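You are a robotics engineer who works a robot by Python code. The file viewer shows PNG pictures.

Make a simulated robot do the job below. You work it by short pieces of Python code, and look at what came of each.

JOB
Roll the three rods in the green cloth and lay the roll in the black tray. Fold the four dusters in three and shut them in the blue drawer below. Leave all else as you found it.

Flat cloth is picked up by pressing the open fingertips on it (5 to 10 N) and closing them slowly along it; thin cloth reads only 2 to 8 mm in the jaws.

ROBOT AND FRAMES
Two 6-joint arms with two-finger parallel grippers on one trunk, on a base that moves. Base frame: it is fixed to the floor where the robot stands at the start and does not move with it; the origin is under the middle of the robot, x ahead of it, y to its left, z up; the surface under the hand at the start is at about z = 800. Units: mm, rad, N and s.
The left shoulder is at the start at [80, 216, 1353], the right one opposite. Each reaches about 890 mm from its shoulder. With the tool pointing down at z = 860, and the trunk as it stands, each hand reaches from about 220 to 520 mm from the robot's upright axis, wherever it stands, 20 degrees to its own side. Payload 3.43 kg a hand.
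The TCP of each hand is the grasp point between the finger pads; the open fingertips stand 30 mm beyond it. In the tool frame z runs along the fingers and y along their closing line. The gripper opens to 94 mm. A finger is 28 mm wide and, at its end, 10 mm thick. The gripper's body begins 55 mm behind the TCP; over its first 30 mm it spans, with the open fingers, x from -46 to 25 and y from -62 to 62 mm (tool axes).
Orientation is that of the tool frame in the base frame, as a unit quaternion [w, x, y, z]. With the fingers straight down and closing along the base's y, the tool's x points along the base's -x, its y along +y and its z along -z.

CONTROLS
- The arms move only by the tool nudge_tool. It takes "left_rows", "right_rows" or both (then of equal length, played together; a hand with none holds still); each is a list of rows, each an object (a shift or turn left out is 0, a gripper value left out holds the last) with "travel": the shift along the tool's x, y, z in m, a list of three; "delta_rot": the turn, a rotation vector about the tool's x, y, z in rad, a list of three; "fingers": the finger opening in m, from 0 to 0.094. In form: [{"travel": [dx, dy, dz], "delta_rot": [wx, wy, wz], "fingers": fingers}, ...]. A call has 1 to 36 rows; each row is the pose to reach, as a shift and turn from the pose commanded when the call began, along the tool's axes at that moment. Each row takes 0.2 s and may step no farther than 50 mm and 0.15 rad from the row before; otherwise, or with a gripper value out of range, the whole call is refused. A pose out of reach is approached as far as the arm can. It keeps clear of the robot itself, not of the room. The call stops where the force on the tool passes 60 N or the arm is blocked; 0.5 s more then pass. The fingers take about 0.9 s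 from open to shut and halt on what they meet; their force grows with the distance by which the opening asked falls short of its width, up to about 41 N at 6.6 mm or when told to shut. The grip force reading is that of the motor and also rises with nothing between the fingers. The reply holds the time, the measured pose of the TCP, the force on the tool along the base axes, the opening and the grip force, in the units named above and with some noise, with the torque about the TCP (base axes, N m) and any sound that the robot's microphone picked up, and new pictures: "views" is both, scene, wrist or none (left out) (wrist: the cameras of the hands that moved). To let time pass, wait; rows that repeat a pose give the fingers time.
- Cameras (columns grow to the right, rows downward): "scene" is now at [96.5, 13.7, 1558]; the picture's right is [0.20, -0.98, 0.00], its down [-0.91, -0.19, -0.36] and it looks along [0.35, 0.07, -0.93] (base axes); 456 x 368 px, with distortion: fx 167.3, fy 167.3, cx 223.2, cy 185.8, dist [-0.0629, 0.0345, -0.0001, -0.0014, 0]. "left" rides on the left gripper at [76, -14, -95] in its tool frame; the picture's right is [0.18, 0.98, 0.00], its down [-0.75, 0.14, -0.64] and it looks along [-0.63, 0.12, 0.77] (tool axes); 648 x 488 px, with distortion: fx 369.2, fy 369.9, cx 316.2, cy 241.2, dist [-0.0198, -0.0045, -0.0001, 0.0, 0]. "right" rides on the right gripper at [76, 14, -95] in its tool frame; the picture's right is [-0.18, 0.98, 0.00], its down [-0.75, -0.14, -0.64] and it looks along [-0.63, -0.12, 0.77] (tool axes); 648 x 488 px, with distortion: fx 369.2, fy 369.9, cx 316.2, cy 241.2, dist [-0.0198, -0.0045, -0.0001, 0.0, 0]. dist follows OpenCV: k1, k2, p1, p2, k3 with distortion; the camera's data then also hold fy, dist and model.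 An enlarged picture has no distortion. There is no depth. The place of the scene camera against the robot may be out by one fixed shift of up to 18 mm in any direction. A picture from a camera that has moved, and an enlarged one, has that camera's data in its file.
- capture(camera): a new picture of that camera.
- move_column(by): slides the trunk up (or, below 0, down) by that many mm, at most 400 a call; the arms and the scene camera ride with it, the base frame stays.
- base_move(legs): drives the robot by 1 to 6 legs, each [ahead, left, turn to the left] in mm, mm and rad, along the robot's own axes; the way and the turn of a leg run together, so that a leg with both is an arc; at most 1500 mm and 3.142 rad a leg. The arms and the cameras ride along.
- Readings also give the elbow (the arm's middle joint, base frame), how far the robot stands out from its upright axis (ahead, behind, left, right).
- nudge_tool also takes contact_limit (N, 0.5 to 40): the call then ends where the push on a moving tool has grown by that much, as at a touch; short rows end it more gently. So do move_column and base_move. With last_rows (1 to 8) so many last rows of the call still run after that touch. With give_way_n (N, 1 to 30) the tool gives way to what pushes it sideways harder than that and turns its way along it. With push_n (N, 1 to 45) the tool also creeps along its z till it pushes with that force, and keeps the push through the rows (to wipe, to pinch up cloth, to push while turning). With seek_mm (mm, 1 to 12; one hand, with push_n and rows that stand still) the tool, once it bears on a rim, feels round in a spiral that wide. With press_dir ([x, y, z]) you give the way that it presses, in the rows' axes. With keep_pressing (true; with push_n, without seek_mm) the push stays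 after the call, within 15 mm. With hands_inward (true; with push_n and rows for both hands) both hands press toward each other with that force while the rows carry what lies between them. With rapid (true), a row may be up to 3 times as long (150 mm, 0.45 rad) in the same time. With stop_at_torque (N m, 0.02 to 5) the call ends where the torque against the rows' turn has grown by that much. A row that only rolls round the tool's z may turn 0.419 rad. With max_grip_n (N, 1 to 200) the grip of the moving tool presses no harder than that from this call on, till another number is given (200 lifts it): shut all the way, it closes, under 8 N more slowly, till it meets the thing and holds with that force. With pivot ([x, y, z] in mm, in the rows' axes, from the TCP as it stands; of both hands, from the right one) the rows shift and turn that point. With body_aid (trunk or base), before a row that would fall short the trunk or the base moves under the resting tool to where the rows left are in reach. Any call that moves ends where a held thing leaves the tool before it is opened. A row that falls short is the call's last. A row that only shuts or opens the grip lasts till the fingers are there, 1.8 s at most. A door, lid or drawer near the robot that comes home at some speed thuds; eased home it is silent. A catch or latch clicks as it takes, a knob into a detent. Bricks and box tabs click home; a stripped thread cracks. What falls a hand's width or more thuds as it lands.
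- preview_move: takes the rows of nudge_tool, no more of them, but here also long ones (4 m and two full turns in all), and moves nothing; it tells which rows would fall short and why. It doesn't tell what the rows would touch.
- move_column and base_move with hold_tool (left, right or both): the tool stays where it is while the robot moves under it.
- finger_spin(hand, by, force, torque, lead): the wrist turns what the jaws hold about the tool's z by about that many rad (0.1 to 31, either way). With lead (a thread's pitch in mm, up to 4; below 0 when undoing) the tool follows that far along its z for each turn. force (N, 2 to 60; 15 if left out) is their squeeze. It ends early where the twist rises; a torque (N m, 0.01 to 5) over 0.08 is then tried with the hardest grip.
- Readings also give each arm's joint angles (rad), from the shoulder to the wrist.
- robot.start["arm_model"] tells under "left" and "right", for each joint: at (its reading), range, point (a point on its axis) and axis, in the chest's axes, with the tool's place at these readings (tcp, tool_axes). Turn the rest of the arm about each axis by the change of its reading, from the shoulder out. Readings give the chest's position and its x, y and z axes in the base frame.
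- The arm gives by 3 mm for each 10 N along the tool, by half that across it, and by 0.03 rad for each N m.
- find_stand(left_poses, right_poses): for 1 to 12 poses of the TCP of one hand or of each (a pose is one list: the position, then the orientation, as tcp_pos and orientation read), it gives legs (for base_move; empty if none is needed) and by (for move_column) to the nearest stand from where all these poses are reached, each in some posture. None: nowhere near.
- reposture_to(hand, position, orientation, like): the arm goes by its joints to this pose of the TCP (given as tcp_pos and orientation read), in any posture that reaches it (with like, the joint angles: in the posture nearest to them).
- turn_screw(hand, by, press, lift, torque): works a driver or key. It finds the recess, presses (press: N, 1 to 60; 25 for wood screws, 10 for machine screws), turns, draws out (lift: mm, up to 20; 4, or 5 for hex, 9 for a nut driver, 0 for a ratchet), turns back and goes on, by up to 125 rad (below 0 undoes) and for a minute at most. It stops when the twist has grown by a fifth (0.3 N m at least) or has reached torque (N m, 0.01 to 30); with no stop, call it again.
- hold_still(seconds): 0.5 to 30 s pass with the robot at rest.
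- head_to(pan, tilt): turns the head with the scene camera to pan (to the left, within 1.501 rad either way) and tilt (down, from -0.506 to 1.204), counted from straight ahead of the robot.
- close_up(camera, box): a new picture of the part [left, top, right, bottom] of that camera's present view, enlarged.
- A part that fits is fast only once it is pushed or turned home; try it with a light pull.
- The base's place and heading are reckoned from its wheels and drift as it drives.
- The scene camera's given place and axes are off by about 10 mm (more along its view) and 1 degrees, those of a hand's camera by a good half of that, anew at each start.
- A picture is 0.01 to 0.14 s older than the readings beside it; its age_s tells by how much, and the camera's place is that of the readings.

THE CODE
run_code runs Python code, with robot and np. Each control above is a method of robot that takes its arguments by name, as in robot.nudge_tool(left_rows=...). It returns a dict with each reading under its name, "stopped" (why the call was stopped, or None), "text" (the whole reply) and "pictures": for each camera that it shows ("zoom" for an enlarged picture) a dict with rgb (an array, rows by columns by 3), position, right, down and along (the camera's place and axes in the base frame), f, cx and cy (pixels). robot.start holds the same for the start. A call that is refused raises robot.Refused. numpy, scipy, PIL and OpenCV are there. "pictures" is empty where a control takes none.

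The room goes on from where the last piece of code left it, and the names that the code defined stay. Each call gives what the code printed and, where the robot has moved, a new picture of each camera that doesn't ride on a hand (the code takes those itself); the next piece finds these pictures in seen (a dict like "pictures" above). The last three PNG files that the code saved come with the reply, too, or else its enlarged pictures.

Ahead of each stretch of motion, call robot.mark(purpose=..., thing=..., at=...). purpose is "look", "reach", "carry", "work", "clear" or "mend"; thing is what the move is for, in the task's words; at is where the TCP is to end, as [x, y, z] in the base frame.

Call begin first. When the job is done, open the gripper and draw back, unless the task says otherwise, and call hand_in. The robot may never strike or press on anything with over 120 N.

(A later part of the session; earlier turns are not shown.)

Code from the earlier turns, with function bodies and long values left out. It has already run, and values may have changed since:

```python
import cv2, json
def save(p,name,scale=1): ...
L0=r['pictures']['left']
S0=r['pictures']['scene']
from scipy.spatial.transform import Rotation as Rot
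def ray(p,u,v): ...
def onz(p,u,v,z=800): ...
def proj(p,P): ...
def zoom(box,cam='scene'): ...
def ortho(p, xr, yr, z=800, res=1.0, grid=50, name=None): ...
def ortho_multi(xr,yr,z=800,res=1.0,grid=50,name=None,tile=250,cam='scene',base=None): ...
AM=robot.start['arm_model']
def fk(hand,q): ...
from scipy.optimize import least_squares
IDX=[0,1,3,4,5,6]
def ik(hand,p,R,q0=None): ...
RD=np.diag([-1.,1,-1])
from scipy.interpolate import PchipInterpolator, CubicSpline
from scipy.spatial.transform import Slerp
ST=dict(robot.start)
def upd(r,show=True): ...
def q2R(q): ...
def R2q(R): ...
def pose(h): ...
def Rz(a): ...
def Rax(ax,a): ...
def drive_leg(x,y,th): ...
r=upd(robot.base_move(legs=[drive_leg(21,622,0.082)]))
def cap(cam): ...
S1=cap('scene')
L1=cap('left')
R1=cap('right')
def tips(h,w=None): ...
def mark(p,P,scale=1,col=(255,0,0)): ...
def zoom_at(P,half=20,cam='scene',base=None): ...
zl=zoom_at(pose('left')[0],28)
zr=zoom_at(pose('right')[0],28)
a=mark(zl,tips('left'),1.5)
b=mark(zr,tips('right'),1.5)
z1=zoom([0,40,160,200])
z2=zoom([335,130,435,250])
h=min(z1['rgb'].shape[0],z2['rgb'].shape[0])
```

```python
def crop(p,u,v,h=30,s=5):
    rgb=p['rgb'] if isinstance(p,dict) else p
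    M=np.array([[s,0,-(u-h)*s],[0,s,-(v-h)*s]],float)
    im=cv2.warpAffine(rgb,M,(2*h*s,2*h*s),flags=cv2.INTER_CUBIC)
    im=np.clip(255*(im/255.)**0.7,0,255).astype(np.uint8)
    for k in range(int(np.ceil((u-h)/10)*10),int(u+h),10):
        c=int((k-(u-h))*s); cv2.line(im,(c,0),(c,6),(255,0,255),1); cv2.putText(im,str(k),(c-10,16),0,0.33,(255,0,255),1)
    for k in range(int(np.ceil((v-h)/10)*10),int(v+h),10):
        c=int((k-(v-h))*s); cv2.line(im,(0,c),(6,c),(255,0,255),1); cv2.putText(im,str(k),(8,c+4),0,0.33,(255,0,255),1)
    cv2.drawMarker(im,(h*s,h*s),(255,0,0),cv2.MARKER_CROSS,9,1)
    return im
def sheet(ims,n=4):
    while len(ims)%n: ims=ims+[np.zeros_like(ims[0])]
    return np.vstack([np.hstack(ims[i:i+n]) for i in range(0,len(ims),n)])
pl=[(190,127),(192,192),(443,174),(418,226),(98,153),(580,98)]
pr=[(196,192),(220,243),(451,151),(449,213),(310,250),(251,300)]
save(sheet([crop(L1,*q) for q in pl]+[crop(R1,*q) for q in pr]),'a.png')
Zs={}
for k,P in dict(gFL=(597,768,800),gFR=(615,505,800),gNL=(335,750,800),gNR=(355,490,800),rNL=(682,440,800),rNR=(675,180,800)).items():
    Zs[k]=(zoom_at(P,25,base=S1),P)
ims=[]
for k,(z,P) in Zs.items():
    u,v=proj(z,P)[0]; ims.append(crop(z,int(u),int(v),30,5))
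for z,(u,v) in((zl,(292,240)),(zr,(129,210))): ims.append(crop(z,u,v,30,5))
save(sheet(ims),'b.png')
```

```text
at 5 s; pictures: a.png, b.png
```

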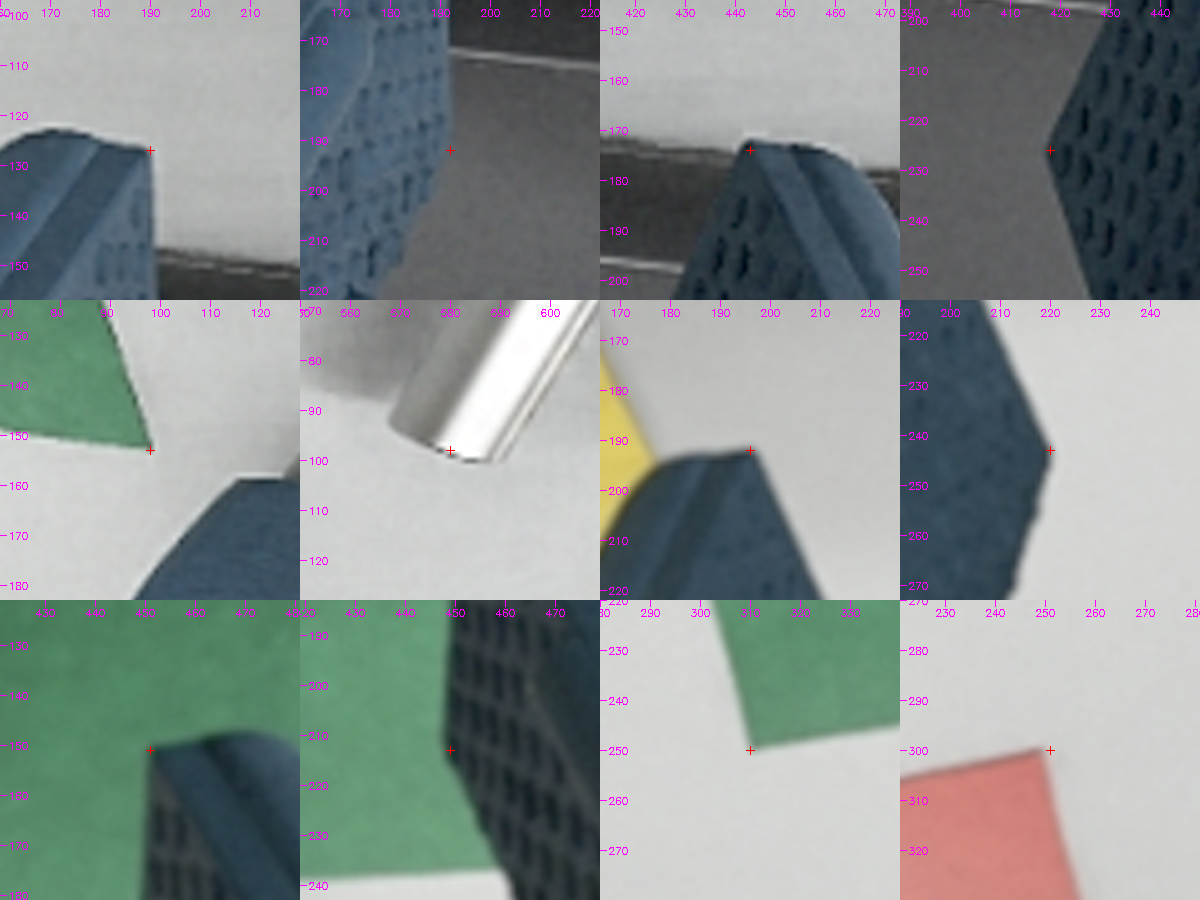

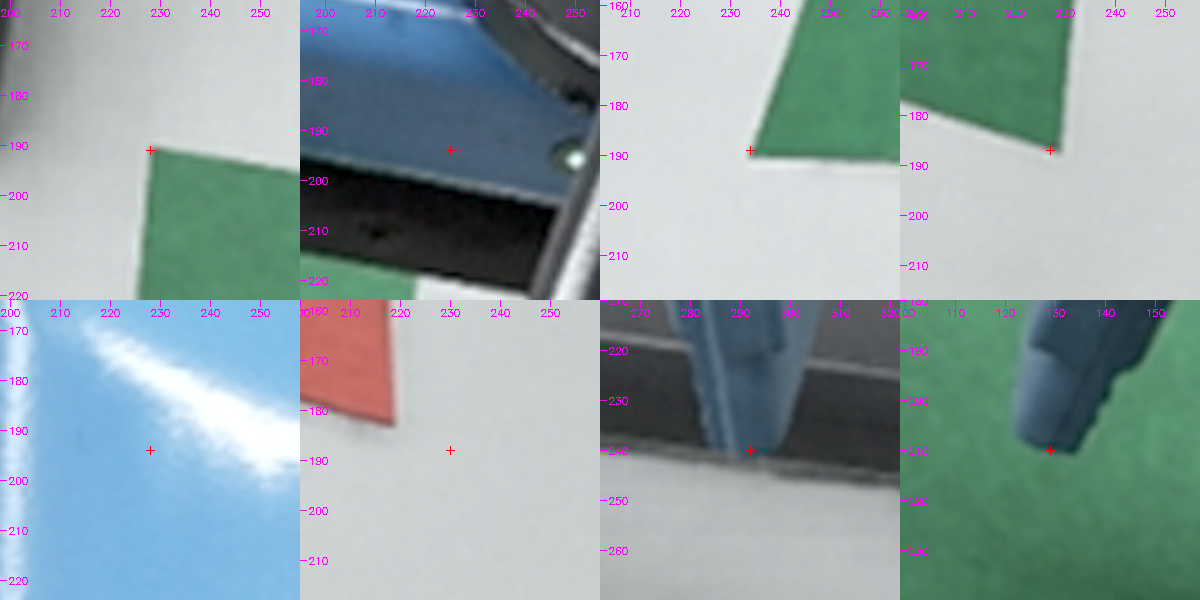

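```python
CAL={c:np.zeros(6) for c in('scene','left','right')}
def fix(p,cam,cal=None):
    c=CAL[cam] if cal is None else cal
    B=np.stack([p['right'],p['down'],p['along']],1).astype(float)
    B2=B@Rot.from_rotvec(c[3:]).as_matrix()
    q=dict(p); q['position']=np.array(p['position'])+B@c[:3]; q['right'],q['down'],q['along']=B2.T
    return q
def meta(p): return {k:v for k,v in p.items() if k!='rgb'}
OBS=[]   # (cam, picture meta, uv, kind, data, sigma)
def obs_pt(cam,p,uv,name,s=1.0): OBS.append((cam,meta(p),np.array(uv,float),'pt',name,s))
def obs_tip(cam,p,uv,h,sx,sy,s=1.0): OBS.append((cam,meta(p),np.array(uv,float),'tip',(pose(h),sx,sy*ST[h+'_grip_width']/2),s))
for uv,sx,sy in[((190.3,126.7),1,-1),((192,192),-1,-1),((443,172),1,1),((417.3,226),-1,1)]: obs_tip('left',L1,uv,'left',sx,sy)
for uv,sx,sy in[((197,191.6),1,-1),((220.6,243.5),-1,-1),((450.7,151),1,1),((447.8,213),-1,1)]: obs_tip('right',R1,uv,'right',sx,sy)
obs_tip('scene',zl,(284.5,240.7),'left',1,-1,1.5); obs_tip('scene',zr,(134,211),'right',1,1,1.5)
obs_pt('left',L1,(98.3,152.7),'gFL'); obs_pt('right',R1,(310.3,249.7),'gFR'); obs_pt('right',R1,(249.5,299.3),'rNL')
obs_pt('scene',Zs['gFL'][0],(228,190.3),'gFL'); obs_pt('scene',Zs['gNL'][0],(234,190.2),'gNL'); obs_pt('scene',Zs['gNR'][0],(229,187.5),'gNR'); obs_pt('scene',Zs['rNR'][0],(219,183.3),'rNR')
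# first stand, read off the top views (z=800)
def obs0(name,P):
    q=meta(S0); q.pop('dist'); q['f']=q['fy']=800.; q['stand0']=True
    OBS.append(('scene',q,proj(q,[P[0],P[1],800])[0],'pt',name,1.5))
for n,(c,r_) in dict(gFL=(648,490),gFR=(945,471),gNL=(665,787),gNR=(964,765)).items(): obs0(n,(1050-r_*.9,1350-c*.9))
obs0('rNR',(1050-405*.9,550-420*.9))
q=meta(L0); q['stand0']=True; OBS.append(('left',q,np.array([585.5,300.]),'pt','gFR',1.5))
ZT=800.; ZSIG=6.
def BA(verbose=True):
    global ZT
    names=sorted({o[4] for o in OBS if o[3]=='pt'})
    P0={}
    for o in OBS:
        if o[3]=='pt': P0[o[4]]=onz(fix(o[1],o[0]),*o[2],z=ZT)[:2]
    x0=np.r_[CAL['scene'],CAL['left'],CAL['right'],ZT,12,30,0,0,0,np.concatenate([P0[n] for n in names])]
    def f(x,det=False):
        cal=dict(scene=x[:6],left=x[6:12],right=x[12:18]); zt,a,tz=x[18:21]; se=x[21:24]; res=[]
        for cam,p,uv,kind,d,s in OBS:
            if kind=='pt':
                i=names.index(d); P=np.r_[x[24+2*i:26+2*i],zt+1]
                if p.get('stand0'): P=Rz(se[2])@P+np.r_[se[:2],0]
            elif kind=='tip':
                (pp,R),sx,y=d; P=pp+R@np.array([sx*a,y,tz])
            else: P=d
            e=(proj(fix(p,cam,cal[cam]),P)[0]-uv); res.append(e/s)
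            if det: print(cam,d if kind=='pt' else kind,e.round(1))
        pri=np.r_[x[:3]/12,x[3:6]/.015,x[6:9]/5,x[9:12]/.012,x[12:15]/5,x[15:18]/.012,(zt-ZPRI)/ZSIG,(a-12)/2,(tz-30)/.5,se[:2]/5,se[2]/.006]
        return np.r_[np.concatenate(res),pri]
    s=least_squares(f,x0,x_scale='jac'); x=s.x
    CAL['scene'],CAL['left'],CAL['right']=x[:6].copy(),x[6:12].copy(),x[12:18].copy(); ZT=x[18]
    if verbose: f(x,True)
    print({k:v.round(3).tolist() for k,v in CAL.items()},x[18:24].round(3))
    return {n:x[24+2*i:26+2*i].round(1) for i,n in enumerate(names)}
ZPRI=800.
PT=BA(); print(PT)
```

```text
left tip [-0.   0.5]
left tip [ 0.1 -0.8]
left tip [-0.2 -0.2]
left tip [0.3 0.5]
right tip [-0.1 -0.4]
right tip [0.4 0.6]
right tip [ 0. -0.]
right tip [-0.2 -0.3]
scene tip [0.5 0. ]
scene tip [ 0.4 -0.1]
left gFL [-0.1  0.2]
right gFR [-0.3  0.1]
right rNL [-0.  0.]
scene gFL [-0.1  0.1]
scene gNL [-0.3  0.1]
scene gNR [-0.  0.]
scene rNR [ 0.1 -0. ]
scene gFL [-0.2  0.1]
scene gFR [-0.9 -0.4]
scene gNL [ 0.8 -0.1]
scene gNR [ 0. -0.]
scene rNR [-0.2  0.1]
left gFR [-0.  -0.2]
{'scene': [-0.063, 4.016, -1.745, 0.002, 0.014, -0.008], 'left': [1.867, 1.698, 2.01, -0.004, -0.001, -0.003], 'right': [-1.584, -6.771, 2.687, 0.001, -0.008, -0.009]} [ 7.94357e+02  1.33920e+01  2.98930e+01 -1.09700e+00 -3.22100e+00
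 -4.00000e-03]
{'gFL': array([602.7, 757.3]), 'gFR': array([624.7, 495.1]), 'gNL': array([337. , 738.3]), 'gNR': array([359.4, 474.5]), 'rNL': array([679.8, 433.5]), 'rNR': array([689.8, 167.9])}
at 5 s; pictures: none, as the robot has not moved
```

```python
def cap(cam):
    p=robot.capture(camera=cam)['pictures'][cam]; q=fix(p,cam); q['raw']=meta(p); return q
def zoom(box,cam='scene'):
    p=robot.close_up(camera=cam,box=[int(b) for b in box])['pictures']['zoom']; q=fix(p,cam); q['raw']=meta(p); return q
_om=ortho_multi
def top(xr,yr,z=None,res=1.0,grid=50,name='a.png',tile=220,cam='scene'):
    return _om(xr,yr,z=ZT+1 if z is None else z,res=res,grid=grid,name=name,tile=tile,cam=cam,base=cap(cam))
def tri(*obs):
    A=np.zeros((3,3)); b=np.zeros(3)
    for p,u,v in obs:
        o,d=ray(p,u,v); M=np.eye(3)-np.outer(d,d); A+=M; b+=M@o
    P=np.linalg.solve(A,b)
    return P,[round(float(np.linalg.norm(np.cross(P-ray(p,u,v)[0],ray(p,u,v)[1]))),1) for p,u,v in obs]
top((270,500),(1000,1230),z=820,res=0.3,grid=20,name='a.png');
ortho(cap('left'),(380,500),(1000,1150),z=820,res=0.3,grid=20,name='b.png');
ortho(fix(S0,'scene'),(270,500),(1000,1230),z=820,res=0.5,grid=20,name='c.png');
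```

```text
at 5 s; pictures: a.png, b.png, c.png
```

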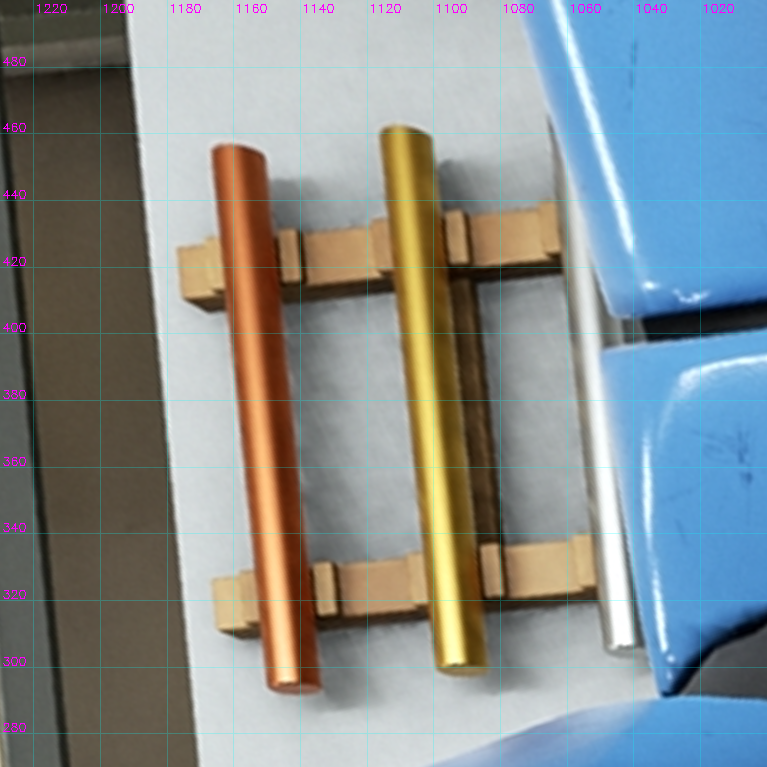

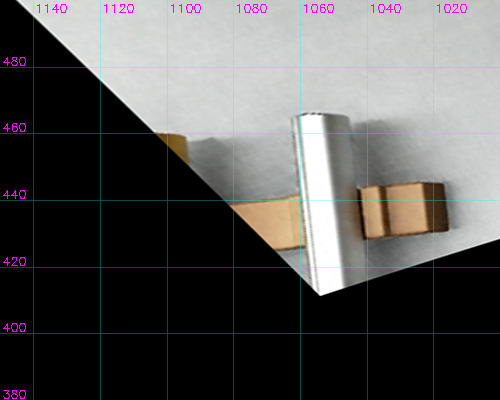

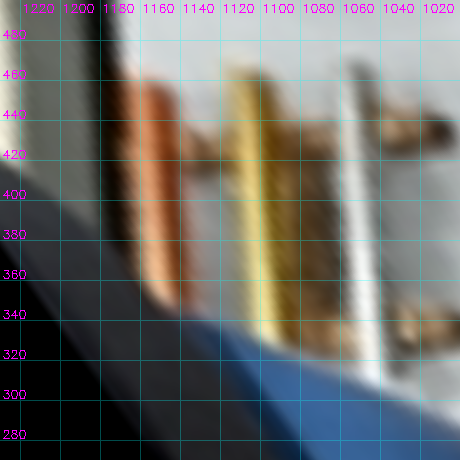

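```python
def RT(yaw,lean=0.,lean_dir=0.):
    # tool down, turned by yaw; lean: the fingers point out by that angle toward heading lean_dir
    R=Rz(yaw)@RD
    if lean: R=Rax([np.sin(lean_dir),-np.cos(lean_dir),0],lean)@R
    return R
CMDW={'left':94.,'right':94.}
def plan(wps,step=42.,astep=0.13,ease=True,start=None,nmin=1):
    # wps: {hand:[(p,R,w),...]} -> {hand:[(p,R,w) per row]}
    K=len(next(iter(wps.values()))); F={}; seg=np.zeros(K)
    full={}
    for h,W in wps.items():
        p,R=(start or {}).get(h,pose(h)); L=[(p,R,CMDW[h])]
        for x in W:
            x=tuple(x)+(None,)*(3-len(x))
            L.append((L[-1][0] if x[0] is None else np.array(x[0],float),L[-1][1] if x[1] is None else x[1],L[-1][2] if x[2] is None else x[2]))
        full[h]=L
        for k in range(K):
            seg[k]=max(seg[k],np.linalg.norm(L[k+1][0]-L[k][0])/step,Rot.from_matrix(L[k+1][1]@L[k][1].T).magnitude()/astep,1e-3)
    T=np.r_[0,np.cumsum(seg)]; tt=np.linspace(0,T[-1],600); cost=np.zeros(599)
    for h,L in full.items():
        fp=PchipInterpolator(T,np.array([x[0] for x in L])); fr=Slerp(T,Rot.from_matrix(np.array([x[1] for x in L])))
        F[h]=(fp,fr,np.array([x[2] for x in L],float)); rr=fr(np.clip(tt,0,T[-1]))
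        cost=np.maximum(cost,np.maximum(np.linalg.norm(np.diff(fp(tt),axis=0),axis=1)/step,(rr[1:]*rr[:-1].inv()).magnitude()/astep))
    C=np.r_[0,np.cumsum(cost+1e-6)]
    n=max(nmin,int(np.ceil(C[-1]+(1.0 if ease and C[-1]>1 else 0))))
    wgt=np.ones(n)
    if ease and n>=3: wgt[0]=.55; wgt[-1]=.45
    ts=np.clip(np.interp(np.cumsum(wgt)/wgt.sum()*C[-1],C,tt),0,T[-1])
    return {h:[(fp(t),fr(t).as_matrix(),float(np.interp(t,T,w))) for t in ts] for h,(fp,fr,w) in F.items()}
def torows(P,start):
    p0,R0=start
    return [dict(travel=(R0.T@(p-p0)/1000).tolist(),delta_rot=Rot.from_matrix(R0.T@R).as_rotvec().tolist(),fingers=float(np.clip(w,0,94))/1000) for p,R,w in P]
def chest(): return np.array(ST['chest position']),np.array(ST['chest axes']).T
def check(PL,quiet=False):
    c,C=chest(); ok=True
    for h,P in PL.items():
        q=np.array(ST[h+'_joint angles']); bad=[]
        for i,(p,R,w) in enumerate(P):
            q,e=ik(h,C.T@(p-c),C.T@R,q)
            if e>2: bad.append((i,round(e)))
        if bad: ok=False; print(h,'short rows',bad,q.round(2))
    return ok
LAST={}
def play(PL,start=None,show=True,**kw):
    n=len(next(iter(PL.values()))); st={h:(start or {}).get(h,pose(h)) for h in PL}
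    nc=int(np.ceil(n/36)); edges=np.linspace(0,n,nc+1).astype(int)
    for a,b in zip(edges[:-1],edges[1:]):
        r=robot.nudge_tool(**{h+'_rows':torows(P[a:b],st[h]) for h,P in PL.items()},**kw); upd(r,False)
        for h,P in PL.items(): st[h]=P[b-1][:2]; CMDW[h]=P[b-1][2]; LAST[h]=P[b-1][:2]
        if r['stopped']: break
    if show: upd(r)
    ex=[l for l in r['text'].split('\n') if not l.startswith(('t:','left_','right_','trunk travel','robot x','stands out','chest ','head pan'))]
    if ex: print('  >>',ex)
    return r
def go(left=None,right=None,step=42.,astep=.13,ease=True,start=None,hold=0,force=False,nmin=1,show=True,**kw):
    wps={h:W for h,W in(('left',left),('right',right)) if W}
    PL=plan(wps,step,astep,ease,start,nmin)
    for h in PL: PL[h]+= [PL[h][-1]]*hold
    if not check(PL) and not force: raise RuntimeError('out of reach')
    return play(PL,start,show,**kw)
TH=0.085; U=np.array([np.cos(TH),np.sin(TH),0]); V=np.array([-np.sin(TH),np.cos(TH),0]); Z=np.array([0,0,1.])
RL=RT(TH-np.pi/2); RR=RT(TH+np.pi/2)
rods=[np.array([385.5,1047.5,820]),np.array([380.5,1097.5,820]),np.array([375.5,1147.5,820])]
robot.mark(purpose='reach',thing='aluminium rod',at=[385,1047,845])
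go(left=[([420,1010,935],RT(.1),50),(rods[0]+Z*70,RT(.1),38)],right=[([430,450,925],RT(TH+1.1),50),([375,420,900],RR,34)])
La=cap('left'); save(La,'l.png',1.5)
top((270,500),(1000,1230),z=820,res=0.4,grid=20,name='a.png');
```

```text
t=8.6 stopped=None
 left: [384.9, 1046.5, 890.2] F=[0.4, -0.4, -1.1] w=39.2 g=0.0
 right: [375.1, 419.1, 899.5] F=[-0.9, 0.7, -0.7] w=35.4 g=0.0
  >> ["left joints allow a turn about the tool's z of: [2.443, -3.491]", "right joints allow a turn about the tool's z of: [4.538, -1.396]"]
at 9 s; pictures: scene, l.png, a.png
```

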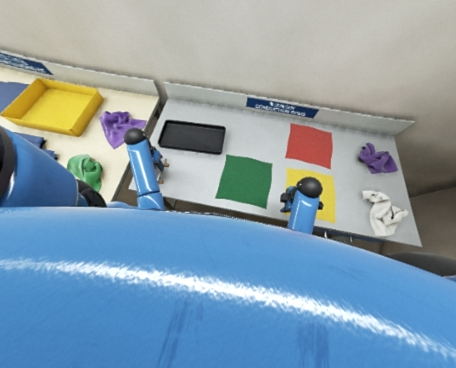

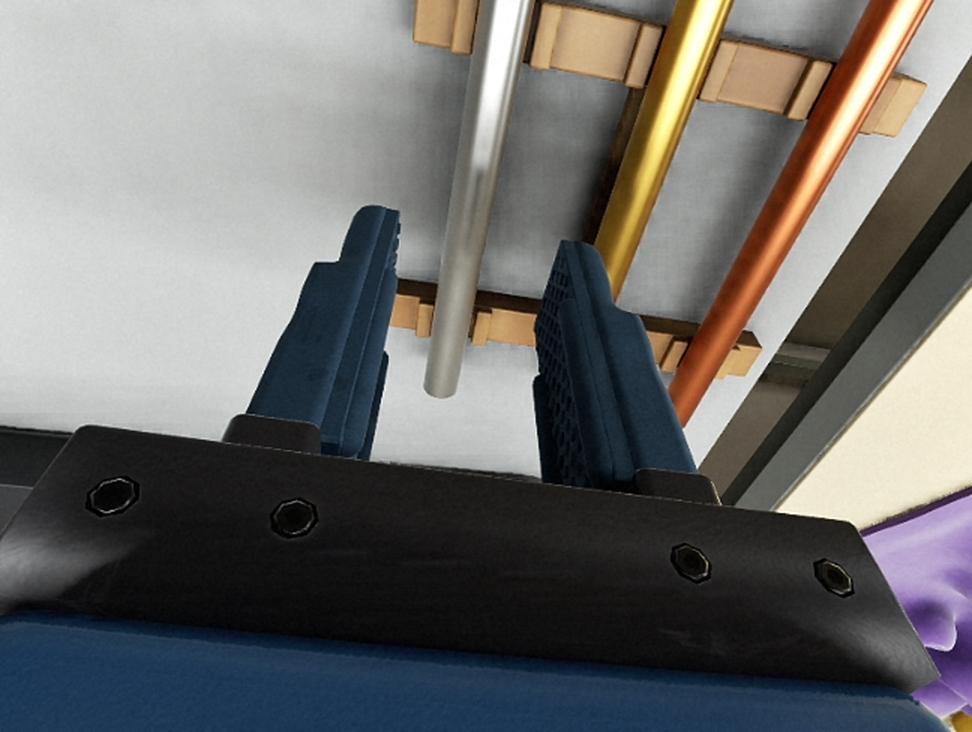

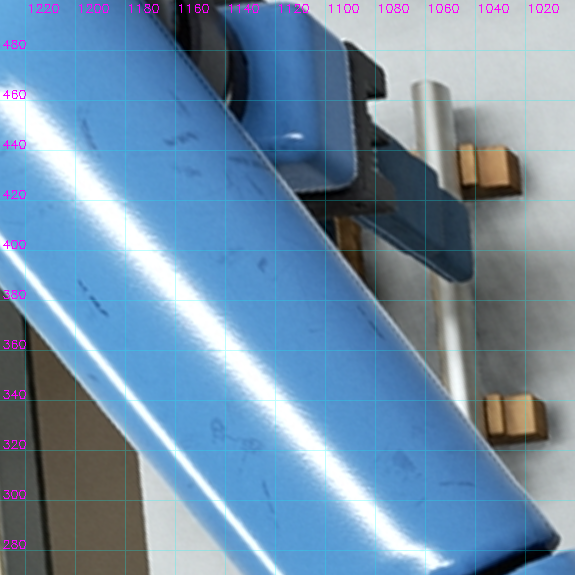

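```python
L1c=fix(L1,'left')
# rod's far end: mid of the two silhouette corners
print(tri((La,(424+456)/2/1.5,391/1.5),(L1c,(567.6+590)/2,(92.8+100)/2)))
a=ortho(La,(300,480),(1010,1170),z=820,res=0.25,grid=10,name='a.png')
Ra=cap('right'); save(Ra,'r.png')
# widths along the rods
for (u1,v1,u2,v2) in[(424,385,457,388),(457,150,502,155),(478,10,533,15),(640,130,680,140),(790,130,830,145)]:
    o,d1=ray(La,u1/1.5,v1/1.5);o,d2=ray(La,u2/1.5,v2/1.5)
    P=onz(La,(u1+u2)/3,(v1+v2)/3,820); print(P.round(1),np.linalg.norm(onz(La,u1/1.5,v1/1.5,820)-onz(La,u2/1.5,v2/1.5,820)).round(1))
```

```text
(array([ 465.36791735, 1055.47206609,  819.00561615]), [0.5, 0.5])
[ 462.5 1055.3  820. ] 13.4
[ 368.4 1043.7  820. ] 13.4
[ 332.3 1039.8  820. ] 14.1
[ 348.7 1092.5  820. ] 12.6
[ 336.6 1135.   820. ] 14.1
at 9 s; pictures: a.png, r.png
```

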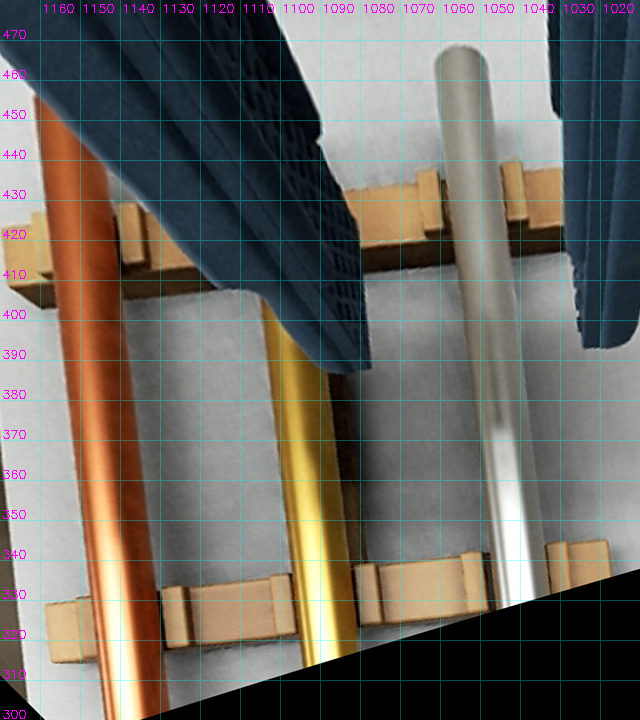

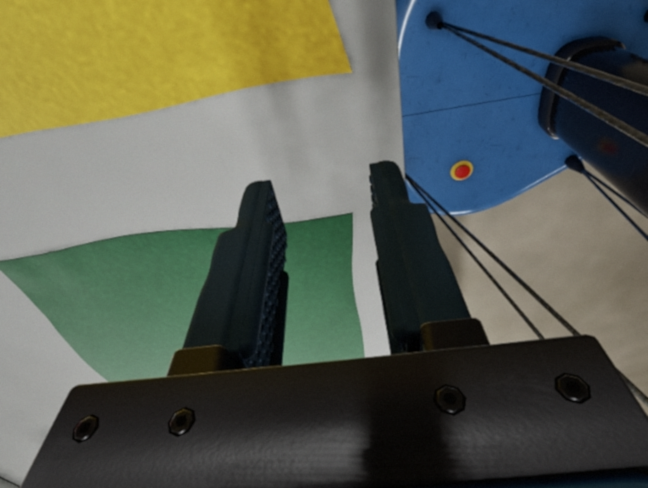

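```python
def grip(**ws):
    kw={k:ws.pop(k) for k in list(ws) if k not in('left','right')}
    r=robot.nudge_tool(**{h+'_rows':[dict(fingers=w/1000)] for h,w in ws.items()},**kw)
    for h,w in ws.items(): CMDW[h]=w
    return upd(r)
go(left=[([385.5,1046,843],RT(.112),36)])
grip(left=0)
GM=np.array([351,606.5,0.])
pl=GM+U*111
robot.mark(purpose='carry',thing='aluminium rod',at=[float(pl[0]),float(pl[1]),827])
go(left=[([386,1042,885],RT(.1)),([415,900,915],RT(-.5)),(pl+V*25+Z*885,RT(TH-1.5)),(pl+Z*845,RL)])
Lb=cap('left'); save(Lb,'l.png',1.5)
top((300,660),(440,800),res=0.5,grid=20,name='a.png');
```

```text
t=9.6 stopped=None
 left: [385.9, 1046.4, 843.5] F=[-0.3, 0.5, -0.2] w=36.2 g=0.1
 right: [374.9, 419.2, 899.7] F=[-1.0, 0.7, -0.4] w=35.4 g=0.1
  >> ["left joints allow a turn about the tool's z of: [2.443, -3.491]"]
t=10.4 stopped=None
 left: [386.0, 1046.5, 843.2] F=[-0.7, 0.4, 0.1] w=12.8 g=41.0
 right: [374.9, 419.2, 899.6] F=[-0.9, 0.8, -0.7] w=35.4 g=0.1
t=13.9 stopped=None
 left: [461.7, 615.8, 843.9] F=[-0.4, 0.2, 0.2] w=12.8 g=40.7
 right: [375.0, 419.3, 899.7] F=[-0.8, 0.7, -0.4] w=35.4 g=0.1
  >> ["left joints allow a turn about the tool's z of: [1.92, -3.84]"]
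at 14 s; pictures: scene, l.png, a.png
```

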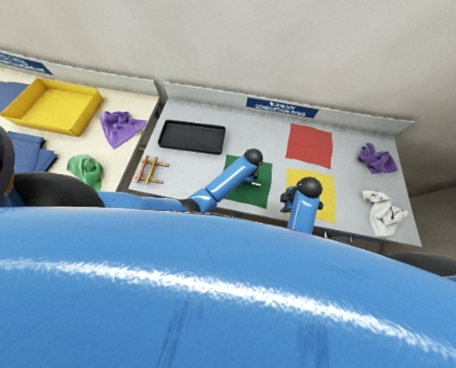

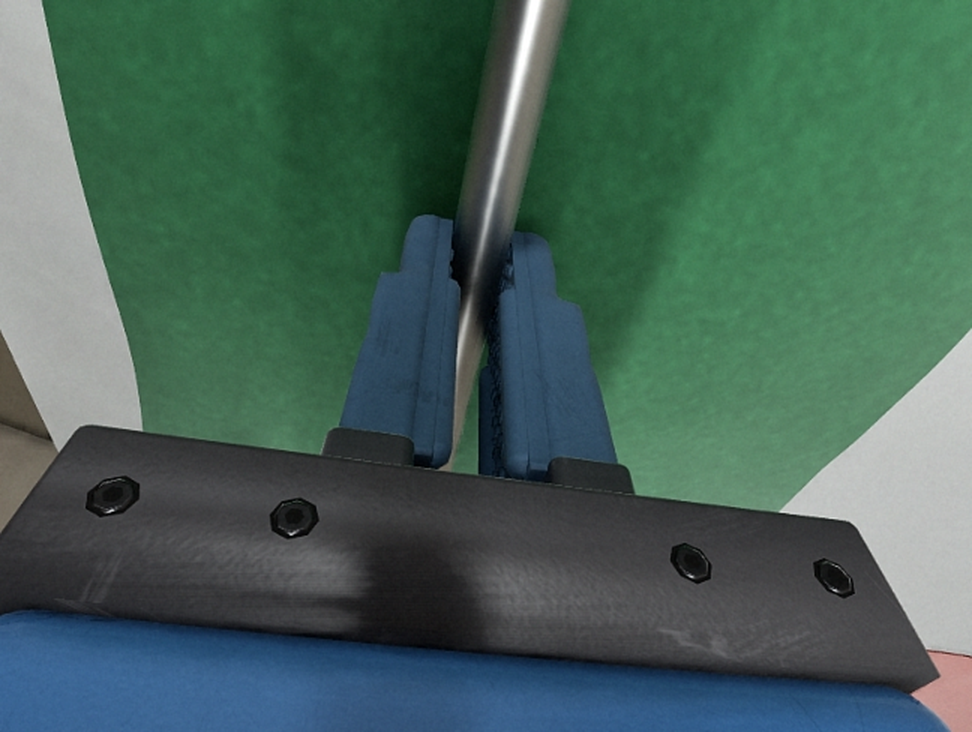

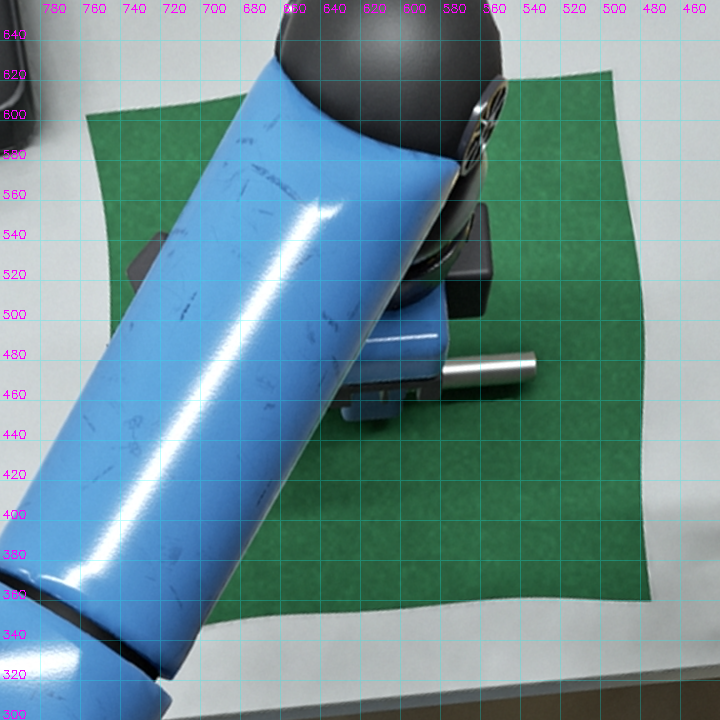

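```python
def touch(hands,dz=25,lim=6,st=3.5,**kw):
    W={h:[(pose(h)[0]-Z*dz,)] for h in hands}
    return go(**W,step=st,ease=False,contact_limit=lim,**kw)
r=touch(['left'],dz=24,lim=6)
print(r['text'])
Lc=cap('left'); save(Lc,'l.png',1.5)
```

```text
t=15.5 stopped=stopped in row 6 (left hand): the force on the tool changed by as much as was asked; the commanded pose now lies on the row's line, as far along as the tool got
 left: [462.6, 615.1, 832.0] F=[0.5, 0.7, 0.0] w=12.8 g=41.2
 right: [375.2, 419.0, 899.4] F=[-0.2, 0.8, -1.7] w=35.4 g=0.1
  >> ["left joints allow a turn about the tool's z of: [1.92, -3.84]", "stopped in row 6 (left hand): the force on the tool changed by as much as was asked; the commanded pose now lies on the row's line, as far along as the tool got"]
t: 15.5
left_tcp_pos: [462.6, 615.1, 832.0]
left_orientation: [-0.001, 0.674, 0.738, 0.0]
left_ft_force: [0.5, 0.7, 0.0]
left_torque: [-0.21, -0.17, -0.04]
left_grip_width: 12.8
left_grasp_force: 41.2
left_joint angles: [-0.62, 0.244, 0.0, 1.372, 0.0, -1.618, -0.949]
left_elbow: [188.0, 777.0, 1060.0]
right_tcp_pos: [375.2, 419.0, 899.4]
right_orientation: [-0.001, 0.737, -0.676, -0.001]
right_ft_force: [-0.2, 0.8, -1.7]
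right_torque: [-0.08, 0.04, 0.01]
right_grip_width: 35.4
right_grasp_force: 0.1
right_joint angles: [0.054, -0.262, 0.0, 2.143, 0.002, -1.881, -1.621]
right_elbow: [61.0, 408.0, 1043.0]
left joints allow a turn about the tool's z of: [1.92, -3.84]
trunk travel left (down, up): [-734.0, 106.0]
robot x, y, heading: [21.2, 616.1, 0.089]
stands out: [490.0, 340.0, 350.0, 350.0]
chest position: [21.0, 617.2, 1402.3]
chest axes: [[0.996, 0.0891, -0.0005], [-0.0891, 0.996, 0.0002], [0.0005, -0.0001, 1.0]]
head pan, tilt: [0.204, 1.203]
stopped in row 6 (left hand): the force on the tool changed by as much as was asked; the commanded pose now lies on the row's line, as far along as the tool got
at 16 s; pictures: scene, l.png
```

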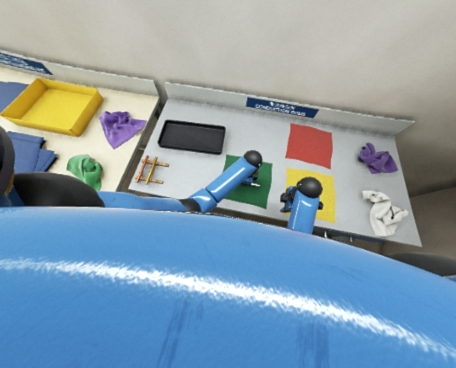

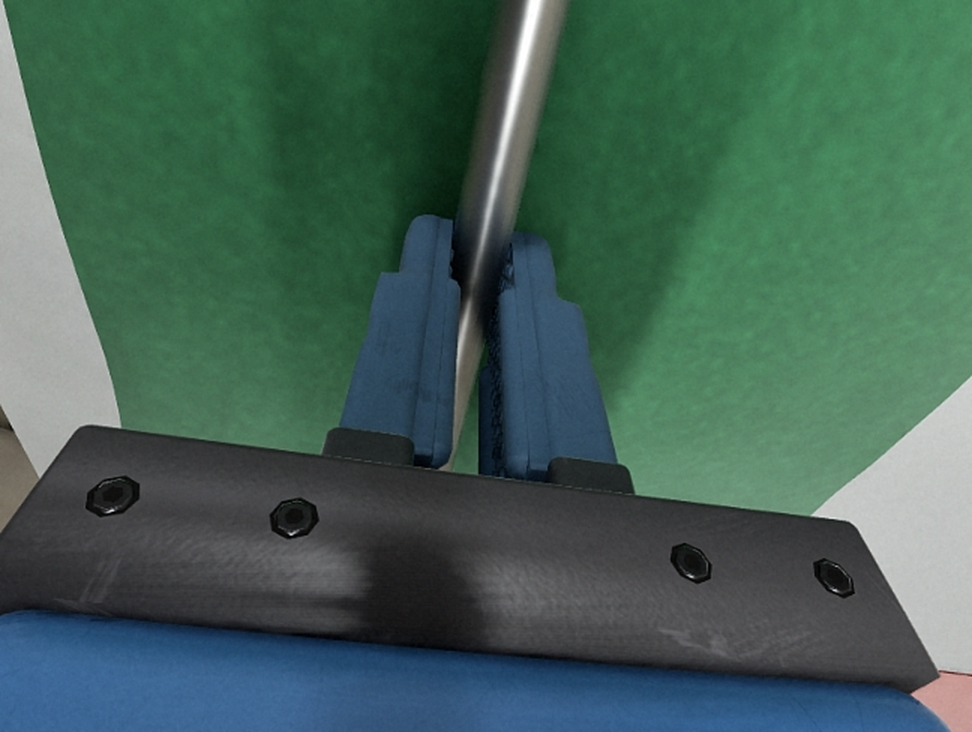

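```python
def plane_z(pa,pb,xr,yr,zs,res=0.4,mask=None):
    out=[]
    for z in zs:
        A=ortho(pa,xr,yr,z=z,res=res,grid=0).astype(np.float32).mean(2); B=ortho(pb,xr,yr,z=z,res=res,grid=0).astype(np.float32).mean(2)
        m=cv2.erode(((A>5)&(B>5)).astype(np.uint8),np.ones((21,21)))>0
        A=cv2.GaussianBlur(A,(0,0),1.5)-cv2.GaussianBlur(A,(0,0),7); B=cv2.GaussianBlur(B,(0,0),1.5)-cv2.GaussianBlur(B,(0,0),7)
        out.append((z,round(float(np.corrcoef(A[m],B[m])[0,1]),3)))
    return out
print(plane_z(Lb,Lc,(340,425),(580,690),range(785,812,2)))
print(plane_z(Lb,Lc,(500,630),(520,690),range(785,812,2)))
Sx=cap('scene')
for z in (794,798,802):
    print(z,onz(fix(Ra['raw'],'right'),352,213,z).round(1),onz(Ra,1,261,z).round(1),onz(fix(R1,'right'),310.3,249.7,z).round(1),onz(fix(Zs['gNR'][0],'scene'),229,187.5,z).round(1))
```

```text
[(785, 0.967), (787, 0.977), (789, 0.976), (791, 0.964), (793, 0.941), (795, 0.908), (797, 0.864), (799, 0.813), (801, 0.756), (803, 0.695), (805, 0.627), (807, 0.556), (809, 0.485), (811, 0.415)]
[(785, 0.252), (787, 0.258), (789, 0.236), (791, 0.221), (793, 0.169), (795, 0.352), (797, 0.392), (799, 0.362), (801, 0.341), (803, 0.313), (805, 0.273), (807, 0.232), (809, 0.186), (811, 0.142)]
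794 [362.2 478.7 794. ] [623.6 499.7 794. ] [625.8 495.1 794. ] [359.8 474.3 794. ]
798 [362.3 475.8 798. ] [618.4 496.4 798. ] [622.3 495.6 798. ] [358.6 475.1 798. ]
802 [362.5 472.9 802. ] [613.2 493.1 802. ] [618.9 496.  802. ] [357.4 475.9 802. ]
at 16 s; pictures: none, as the robot has not moved
```

```python
r=go(left=[(pose('left')[0]-Z*2.0,)],ease=False,hold=1)
```

```text
t=16.0 stopped=None
 left: [462.3, 615.4, 831.9] F=[-0.3, 0.0, 2.6] w=12.8 g=40.7
 right: [374.8, 418.9, 899.7] F=[-0.8, 1.1, -1.6] w=35.4 g=0.1
  >> ["left joints allow a turn about the tool's z of: [1.92, -3.84]"]
at 16 s; pictures: scene
```

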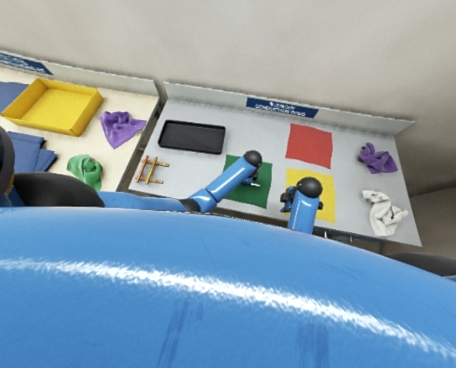

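```python
robot.mark(purpose='clear',thing='aluminium rod',at=[462,615,880])
grip(left=21)
robot.mark(purpose='reach',thing='brass rod',at=[380,1095,843])
p=pose('left')[0]
go(left=[(p+Z*35,RL,21),([425,850,915],RT(-.6),36),([383,1080,895],RT(.08),36),([380.3,1095,865],RT(.108),36)])
La=cap('left'); ortho(La,(300,480),(1010,1170),z=818,res=0.25,grid=10,name='b.png')
top((300,660),(440,800),z=806,res=0.5,grid=20,name='a.png');
```

```text
t=16.8 stopped=None
 left: [461.2, 615.6, 831.9] F=[-1.2, 1.4, 5.3] w=20.4 g=0.1
 right: [374.4, 419.1, 899.7] F=[-0.9, 1.0, -1.8] w=35.4 g=0.2
t=20.5 stopped=None
 left: [378.8, 1094.9, 864.2] F=[-0.5, -0.8, -0.1] w=35.8 g=0.0
 right: [374.9, 419.1, 899.6] F=[-0.9, 0.9, -1.9] w=35.4 g=0.1
  >> ["left joints allow a turn about the tool's z of: [2.269, -3.491]"]
at 20 s; pictures: scene, b.png, a.png
```

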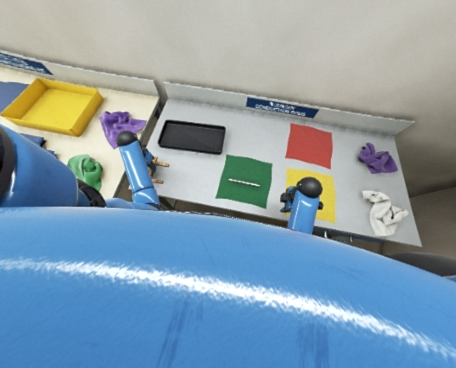

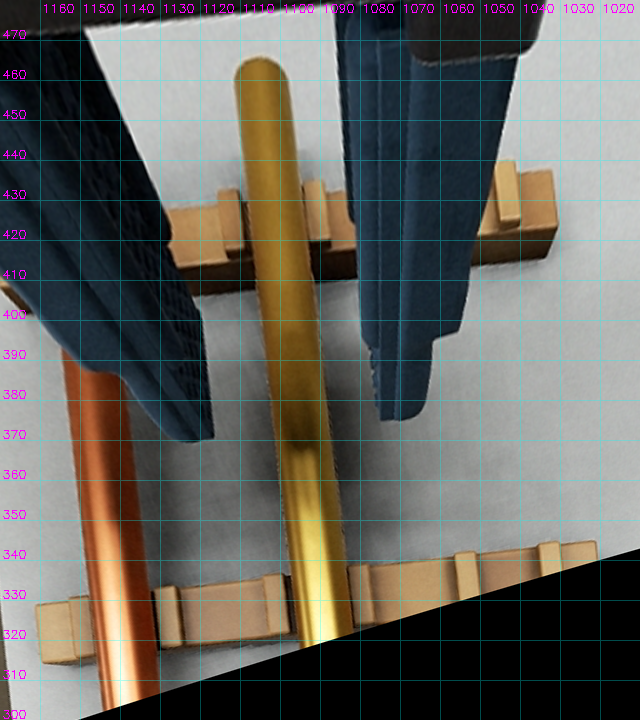

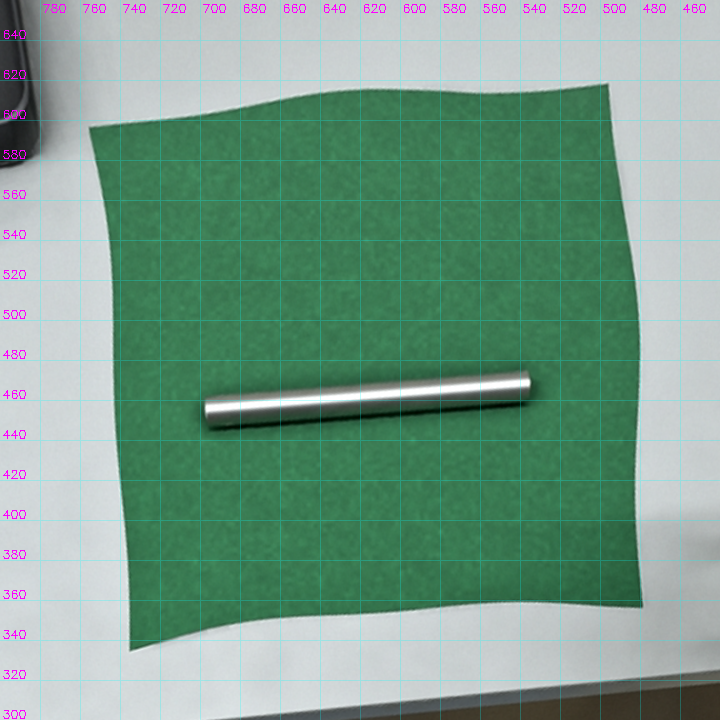

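```python
obs_pt('right',Ra['raw'],(352,213),'gNR',1.5)
ZPRI=800.; ZSIG=1.; PT=BA(False); print(PT)
go(left=[([380.3,1096,845],RT(.11),36)],show=False)
grip(left=0)
pl=GM+U*84
robot.mark(purpose='carry',thing='brass rod',at=[float(pl[0]),float(pl[1]),833])
go(left=[([381,1092,885],RT(.1)),([400,900,915],RT(-.5)),(pl+V*25+Z*885,RT(TH-1.5)),(pl+Z*845,RL)])
Lb=cap('left'); save(Lb,'l.png',1.5)
```

```text
{'scene': [1.36, 5.085, 1.837, 0.005, 0.013, -0.01], 'left': [2.405, 1.437, 1.335, -0.008, -0.004, -0.004], 'right': [-2.735, -7.513, 2.227, -0.007, -0.0, -0.007]} [ 7.98395e+02  1.34310e+01  2.95250e+01 -2.91400e+00 -8.28400e+00
 -4.00000e-03]
{'gFL': array([601.4, 757.7]), 'gFR': array([623.4, 496.3]), 'gNL': array([337.5, 737.7]), 'gNR': array([360.9, 476.2]), 'rNL': array([677.8, 435.8]), 'rNR': array([689., 173.])}
  >> ["left joints allow a turn about the tool's z of: [2.269, -3.491]"]
t=21.9 stopped=None
 left: [380.6, 1095.9, 845.1] F=[-0.5, 0.2, -0.3] w=13.2 g=41.1
 right: [374.9, 419.2, 899.6] F=[-0.7, 0.9, -1.6] w=35.4 g=0.0
t=25.6 stopped=None
 left: [435.7, 613.8, 844.3] F=[-0.9, 0.6, -1.9] w=13.2 g=41.2
 right: [375.0, 419.3, 899.6] F=[-0.8, 1.0, -1.9] w=35.4 g=0.1
  >> ["left joints allow a turn about the tool's z of: [2.094, -3.84]"]
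at 26 s; pictures: scene, l.png
```

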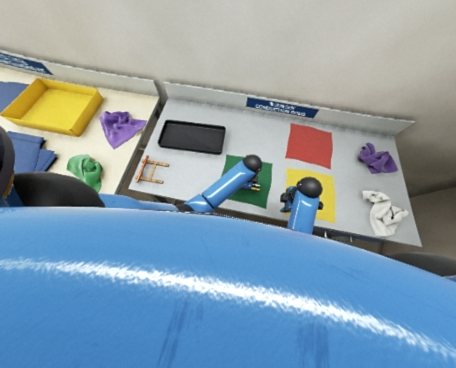

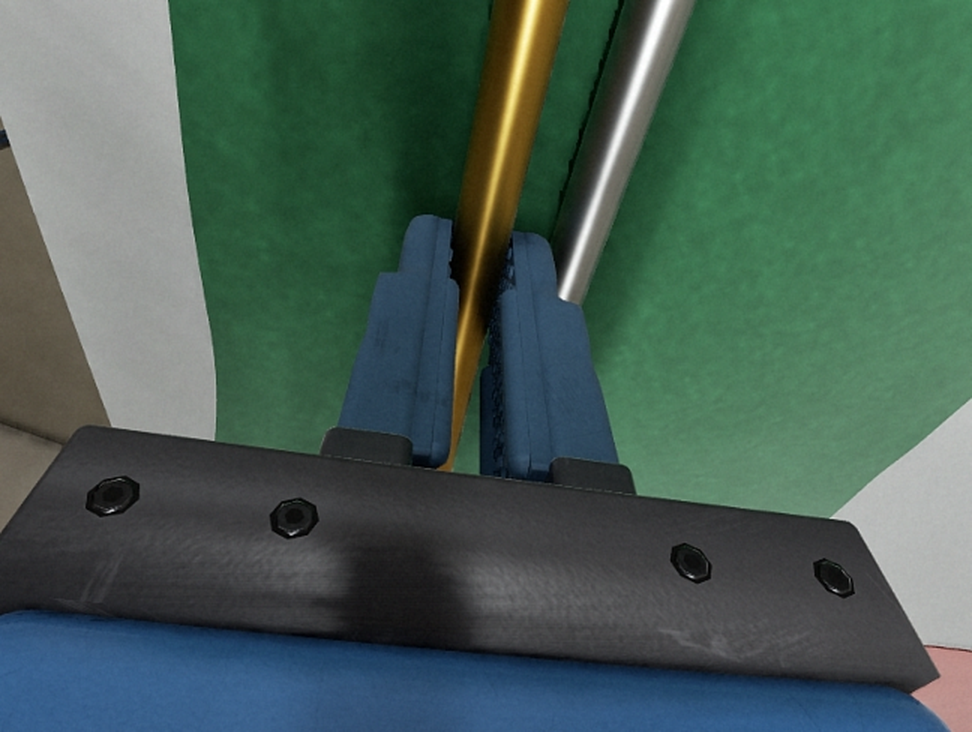

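```python
go(left=[(pl+Z*832.5,RL)],step=6)
robot.mark(purpose='clear',thing='brass rod',at=[435,614,870])
grip(left=18)
robot.mark(purpose='reach',thing='copper rod',at=[375,1145,845])
p=pose('left')[0]
go(left=[(p+Z*35,RL,18),([405,870,915],RT(-.6),36),([378,1130,895],RT(.08),36),([375.3,1145,865],RT(.108),36)])
La=cap('left'); ortho(La,(300,480),(1060,1220),z=820,res=0.3,grid=10,name='b.png')
top((300,660),(440,800),z=809,res=0.5,grid=20,name='a.png');
```

```text
t=26.4 stopped=None
 left: [434.6, 613.0, 833.5] F=[-0.9, -0.2, 1.6] w=13.2 g=40.8
 right: [375.0, 419.1, 899.6] F=[-0.7, 0.7, -2.0] w=35.4 g=0.1
  >> ["left joints allow a turn about the tool's z of: [2.094, -3.84]"]
t=27.6 stopped=None
 left: [434.4, 613.4, 832.2] F=[-1.5, -0.9, 0.7] w=18.1 g=0.0
 right: [374.9, 419.1, 899.6] F=[-0.7, 0.8, -1.7] w=35.4 g=0.0
t=31.5 stopped=None
 left: [374.9, 1145.1, 864.6] F=[-0.6, 0.1, -1.1] w=35.8 g=0.0
 right: [375.0, 419.1, 899.6] F=[-0.8, 0.8, -1.8] w=35.4 g=0.0
  >> ["left joints allow a turn about the tool's z of: [2.269, -3.665]"]
at 31 s; pictures: scene, b.png, a.png
```

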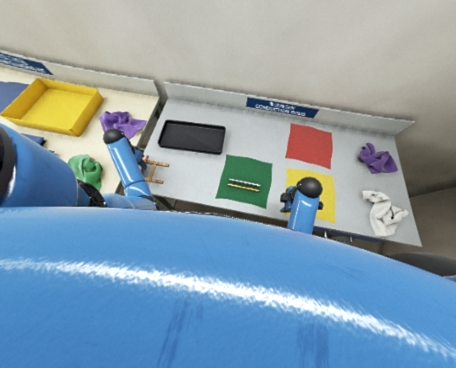

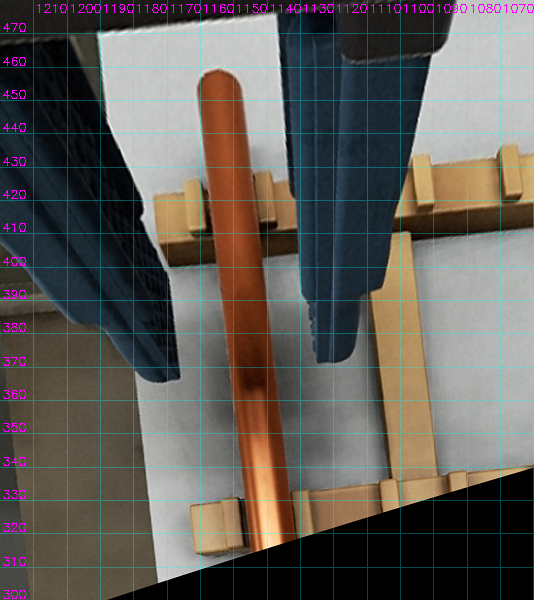

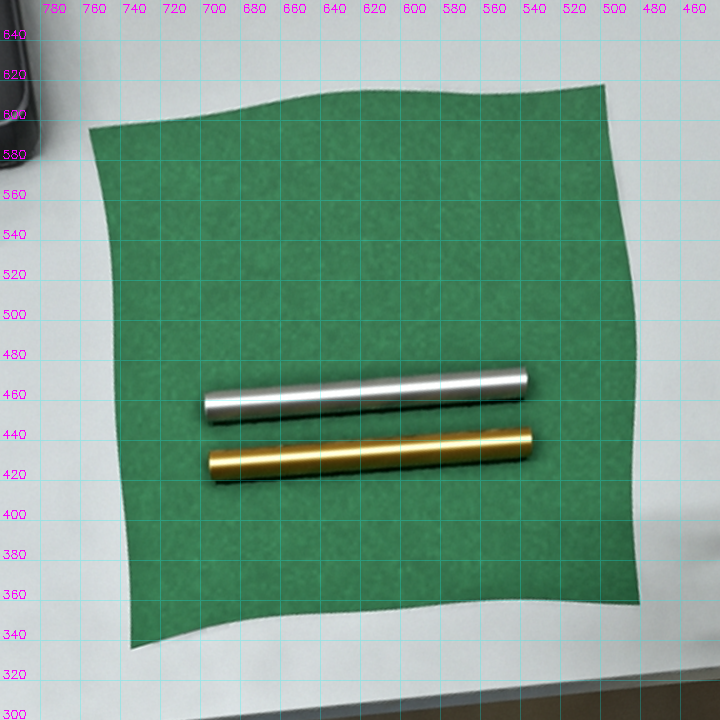

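```python
go(left=[([375.3,1145.5,845],RT(.11),36)],show=False)
grip(left=0)
pl=GM+U*56.5
robot.mark(purpose='carry',thing='copper rod',at=[float(pl[0]),float(pl[1]),833])
go(left=[([376,1141,885],RT(.1)),([388,920,915],RT(-.5)),(pl+V*25+Z*885,RT(TH-1.5)),(pl+Z*845,RL)],show=False)
go(left=[(pl+Z*832.5,RL)],step=6)
grip(left=18)
Lb=cap('left'); save(Lb,'l.png',1.5)
```

```text
>> ["left joints allow a turn about the tool's z of: [2.269, -3.665]"]
t=32.9 stopped=None
 left: [375.1, 1145.2, 845.7] F=[-1.1, -0.5, 0.7] w=13.3 g=40.5
 right: [374.8, 419.1, 899.6] F=[-1.0, 0.8, -1.8] w=35.4 g=0.0
  >> ["left joints allow a turn about the tool's z of: [2.094, -3.84]"]
t=37.7 stopped=None
 left: [407.1, 611.5, 834.2] F=[-0.3, 0.0, 1.9] w=13.2 g=40.5
 right: [374.8, 419.1, 899.7] F=[-0.7, 0.8, -1.9] w=35.4 g=0.1
  >> ["left joints allow a turn about the tool's z of: [2.094, -3.84]"]
t=38.7 stopped=None
 left: [407.1, 611.7, 833.0] F=[-0.5, -0.3, -0.5] w=18.1 g=0.0
 right: [374.8, 419.2, 899.7] F=[-0.8, 0.8, -1.9] w=35.4 g=0.1
at 39 s; pictures: scene, l.png
```

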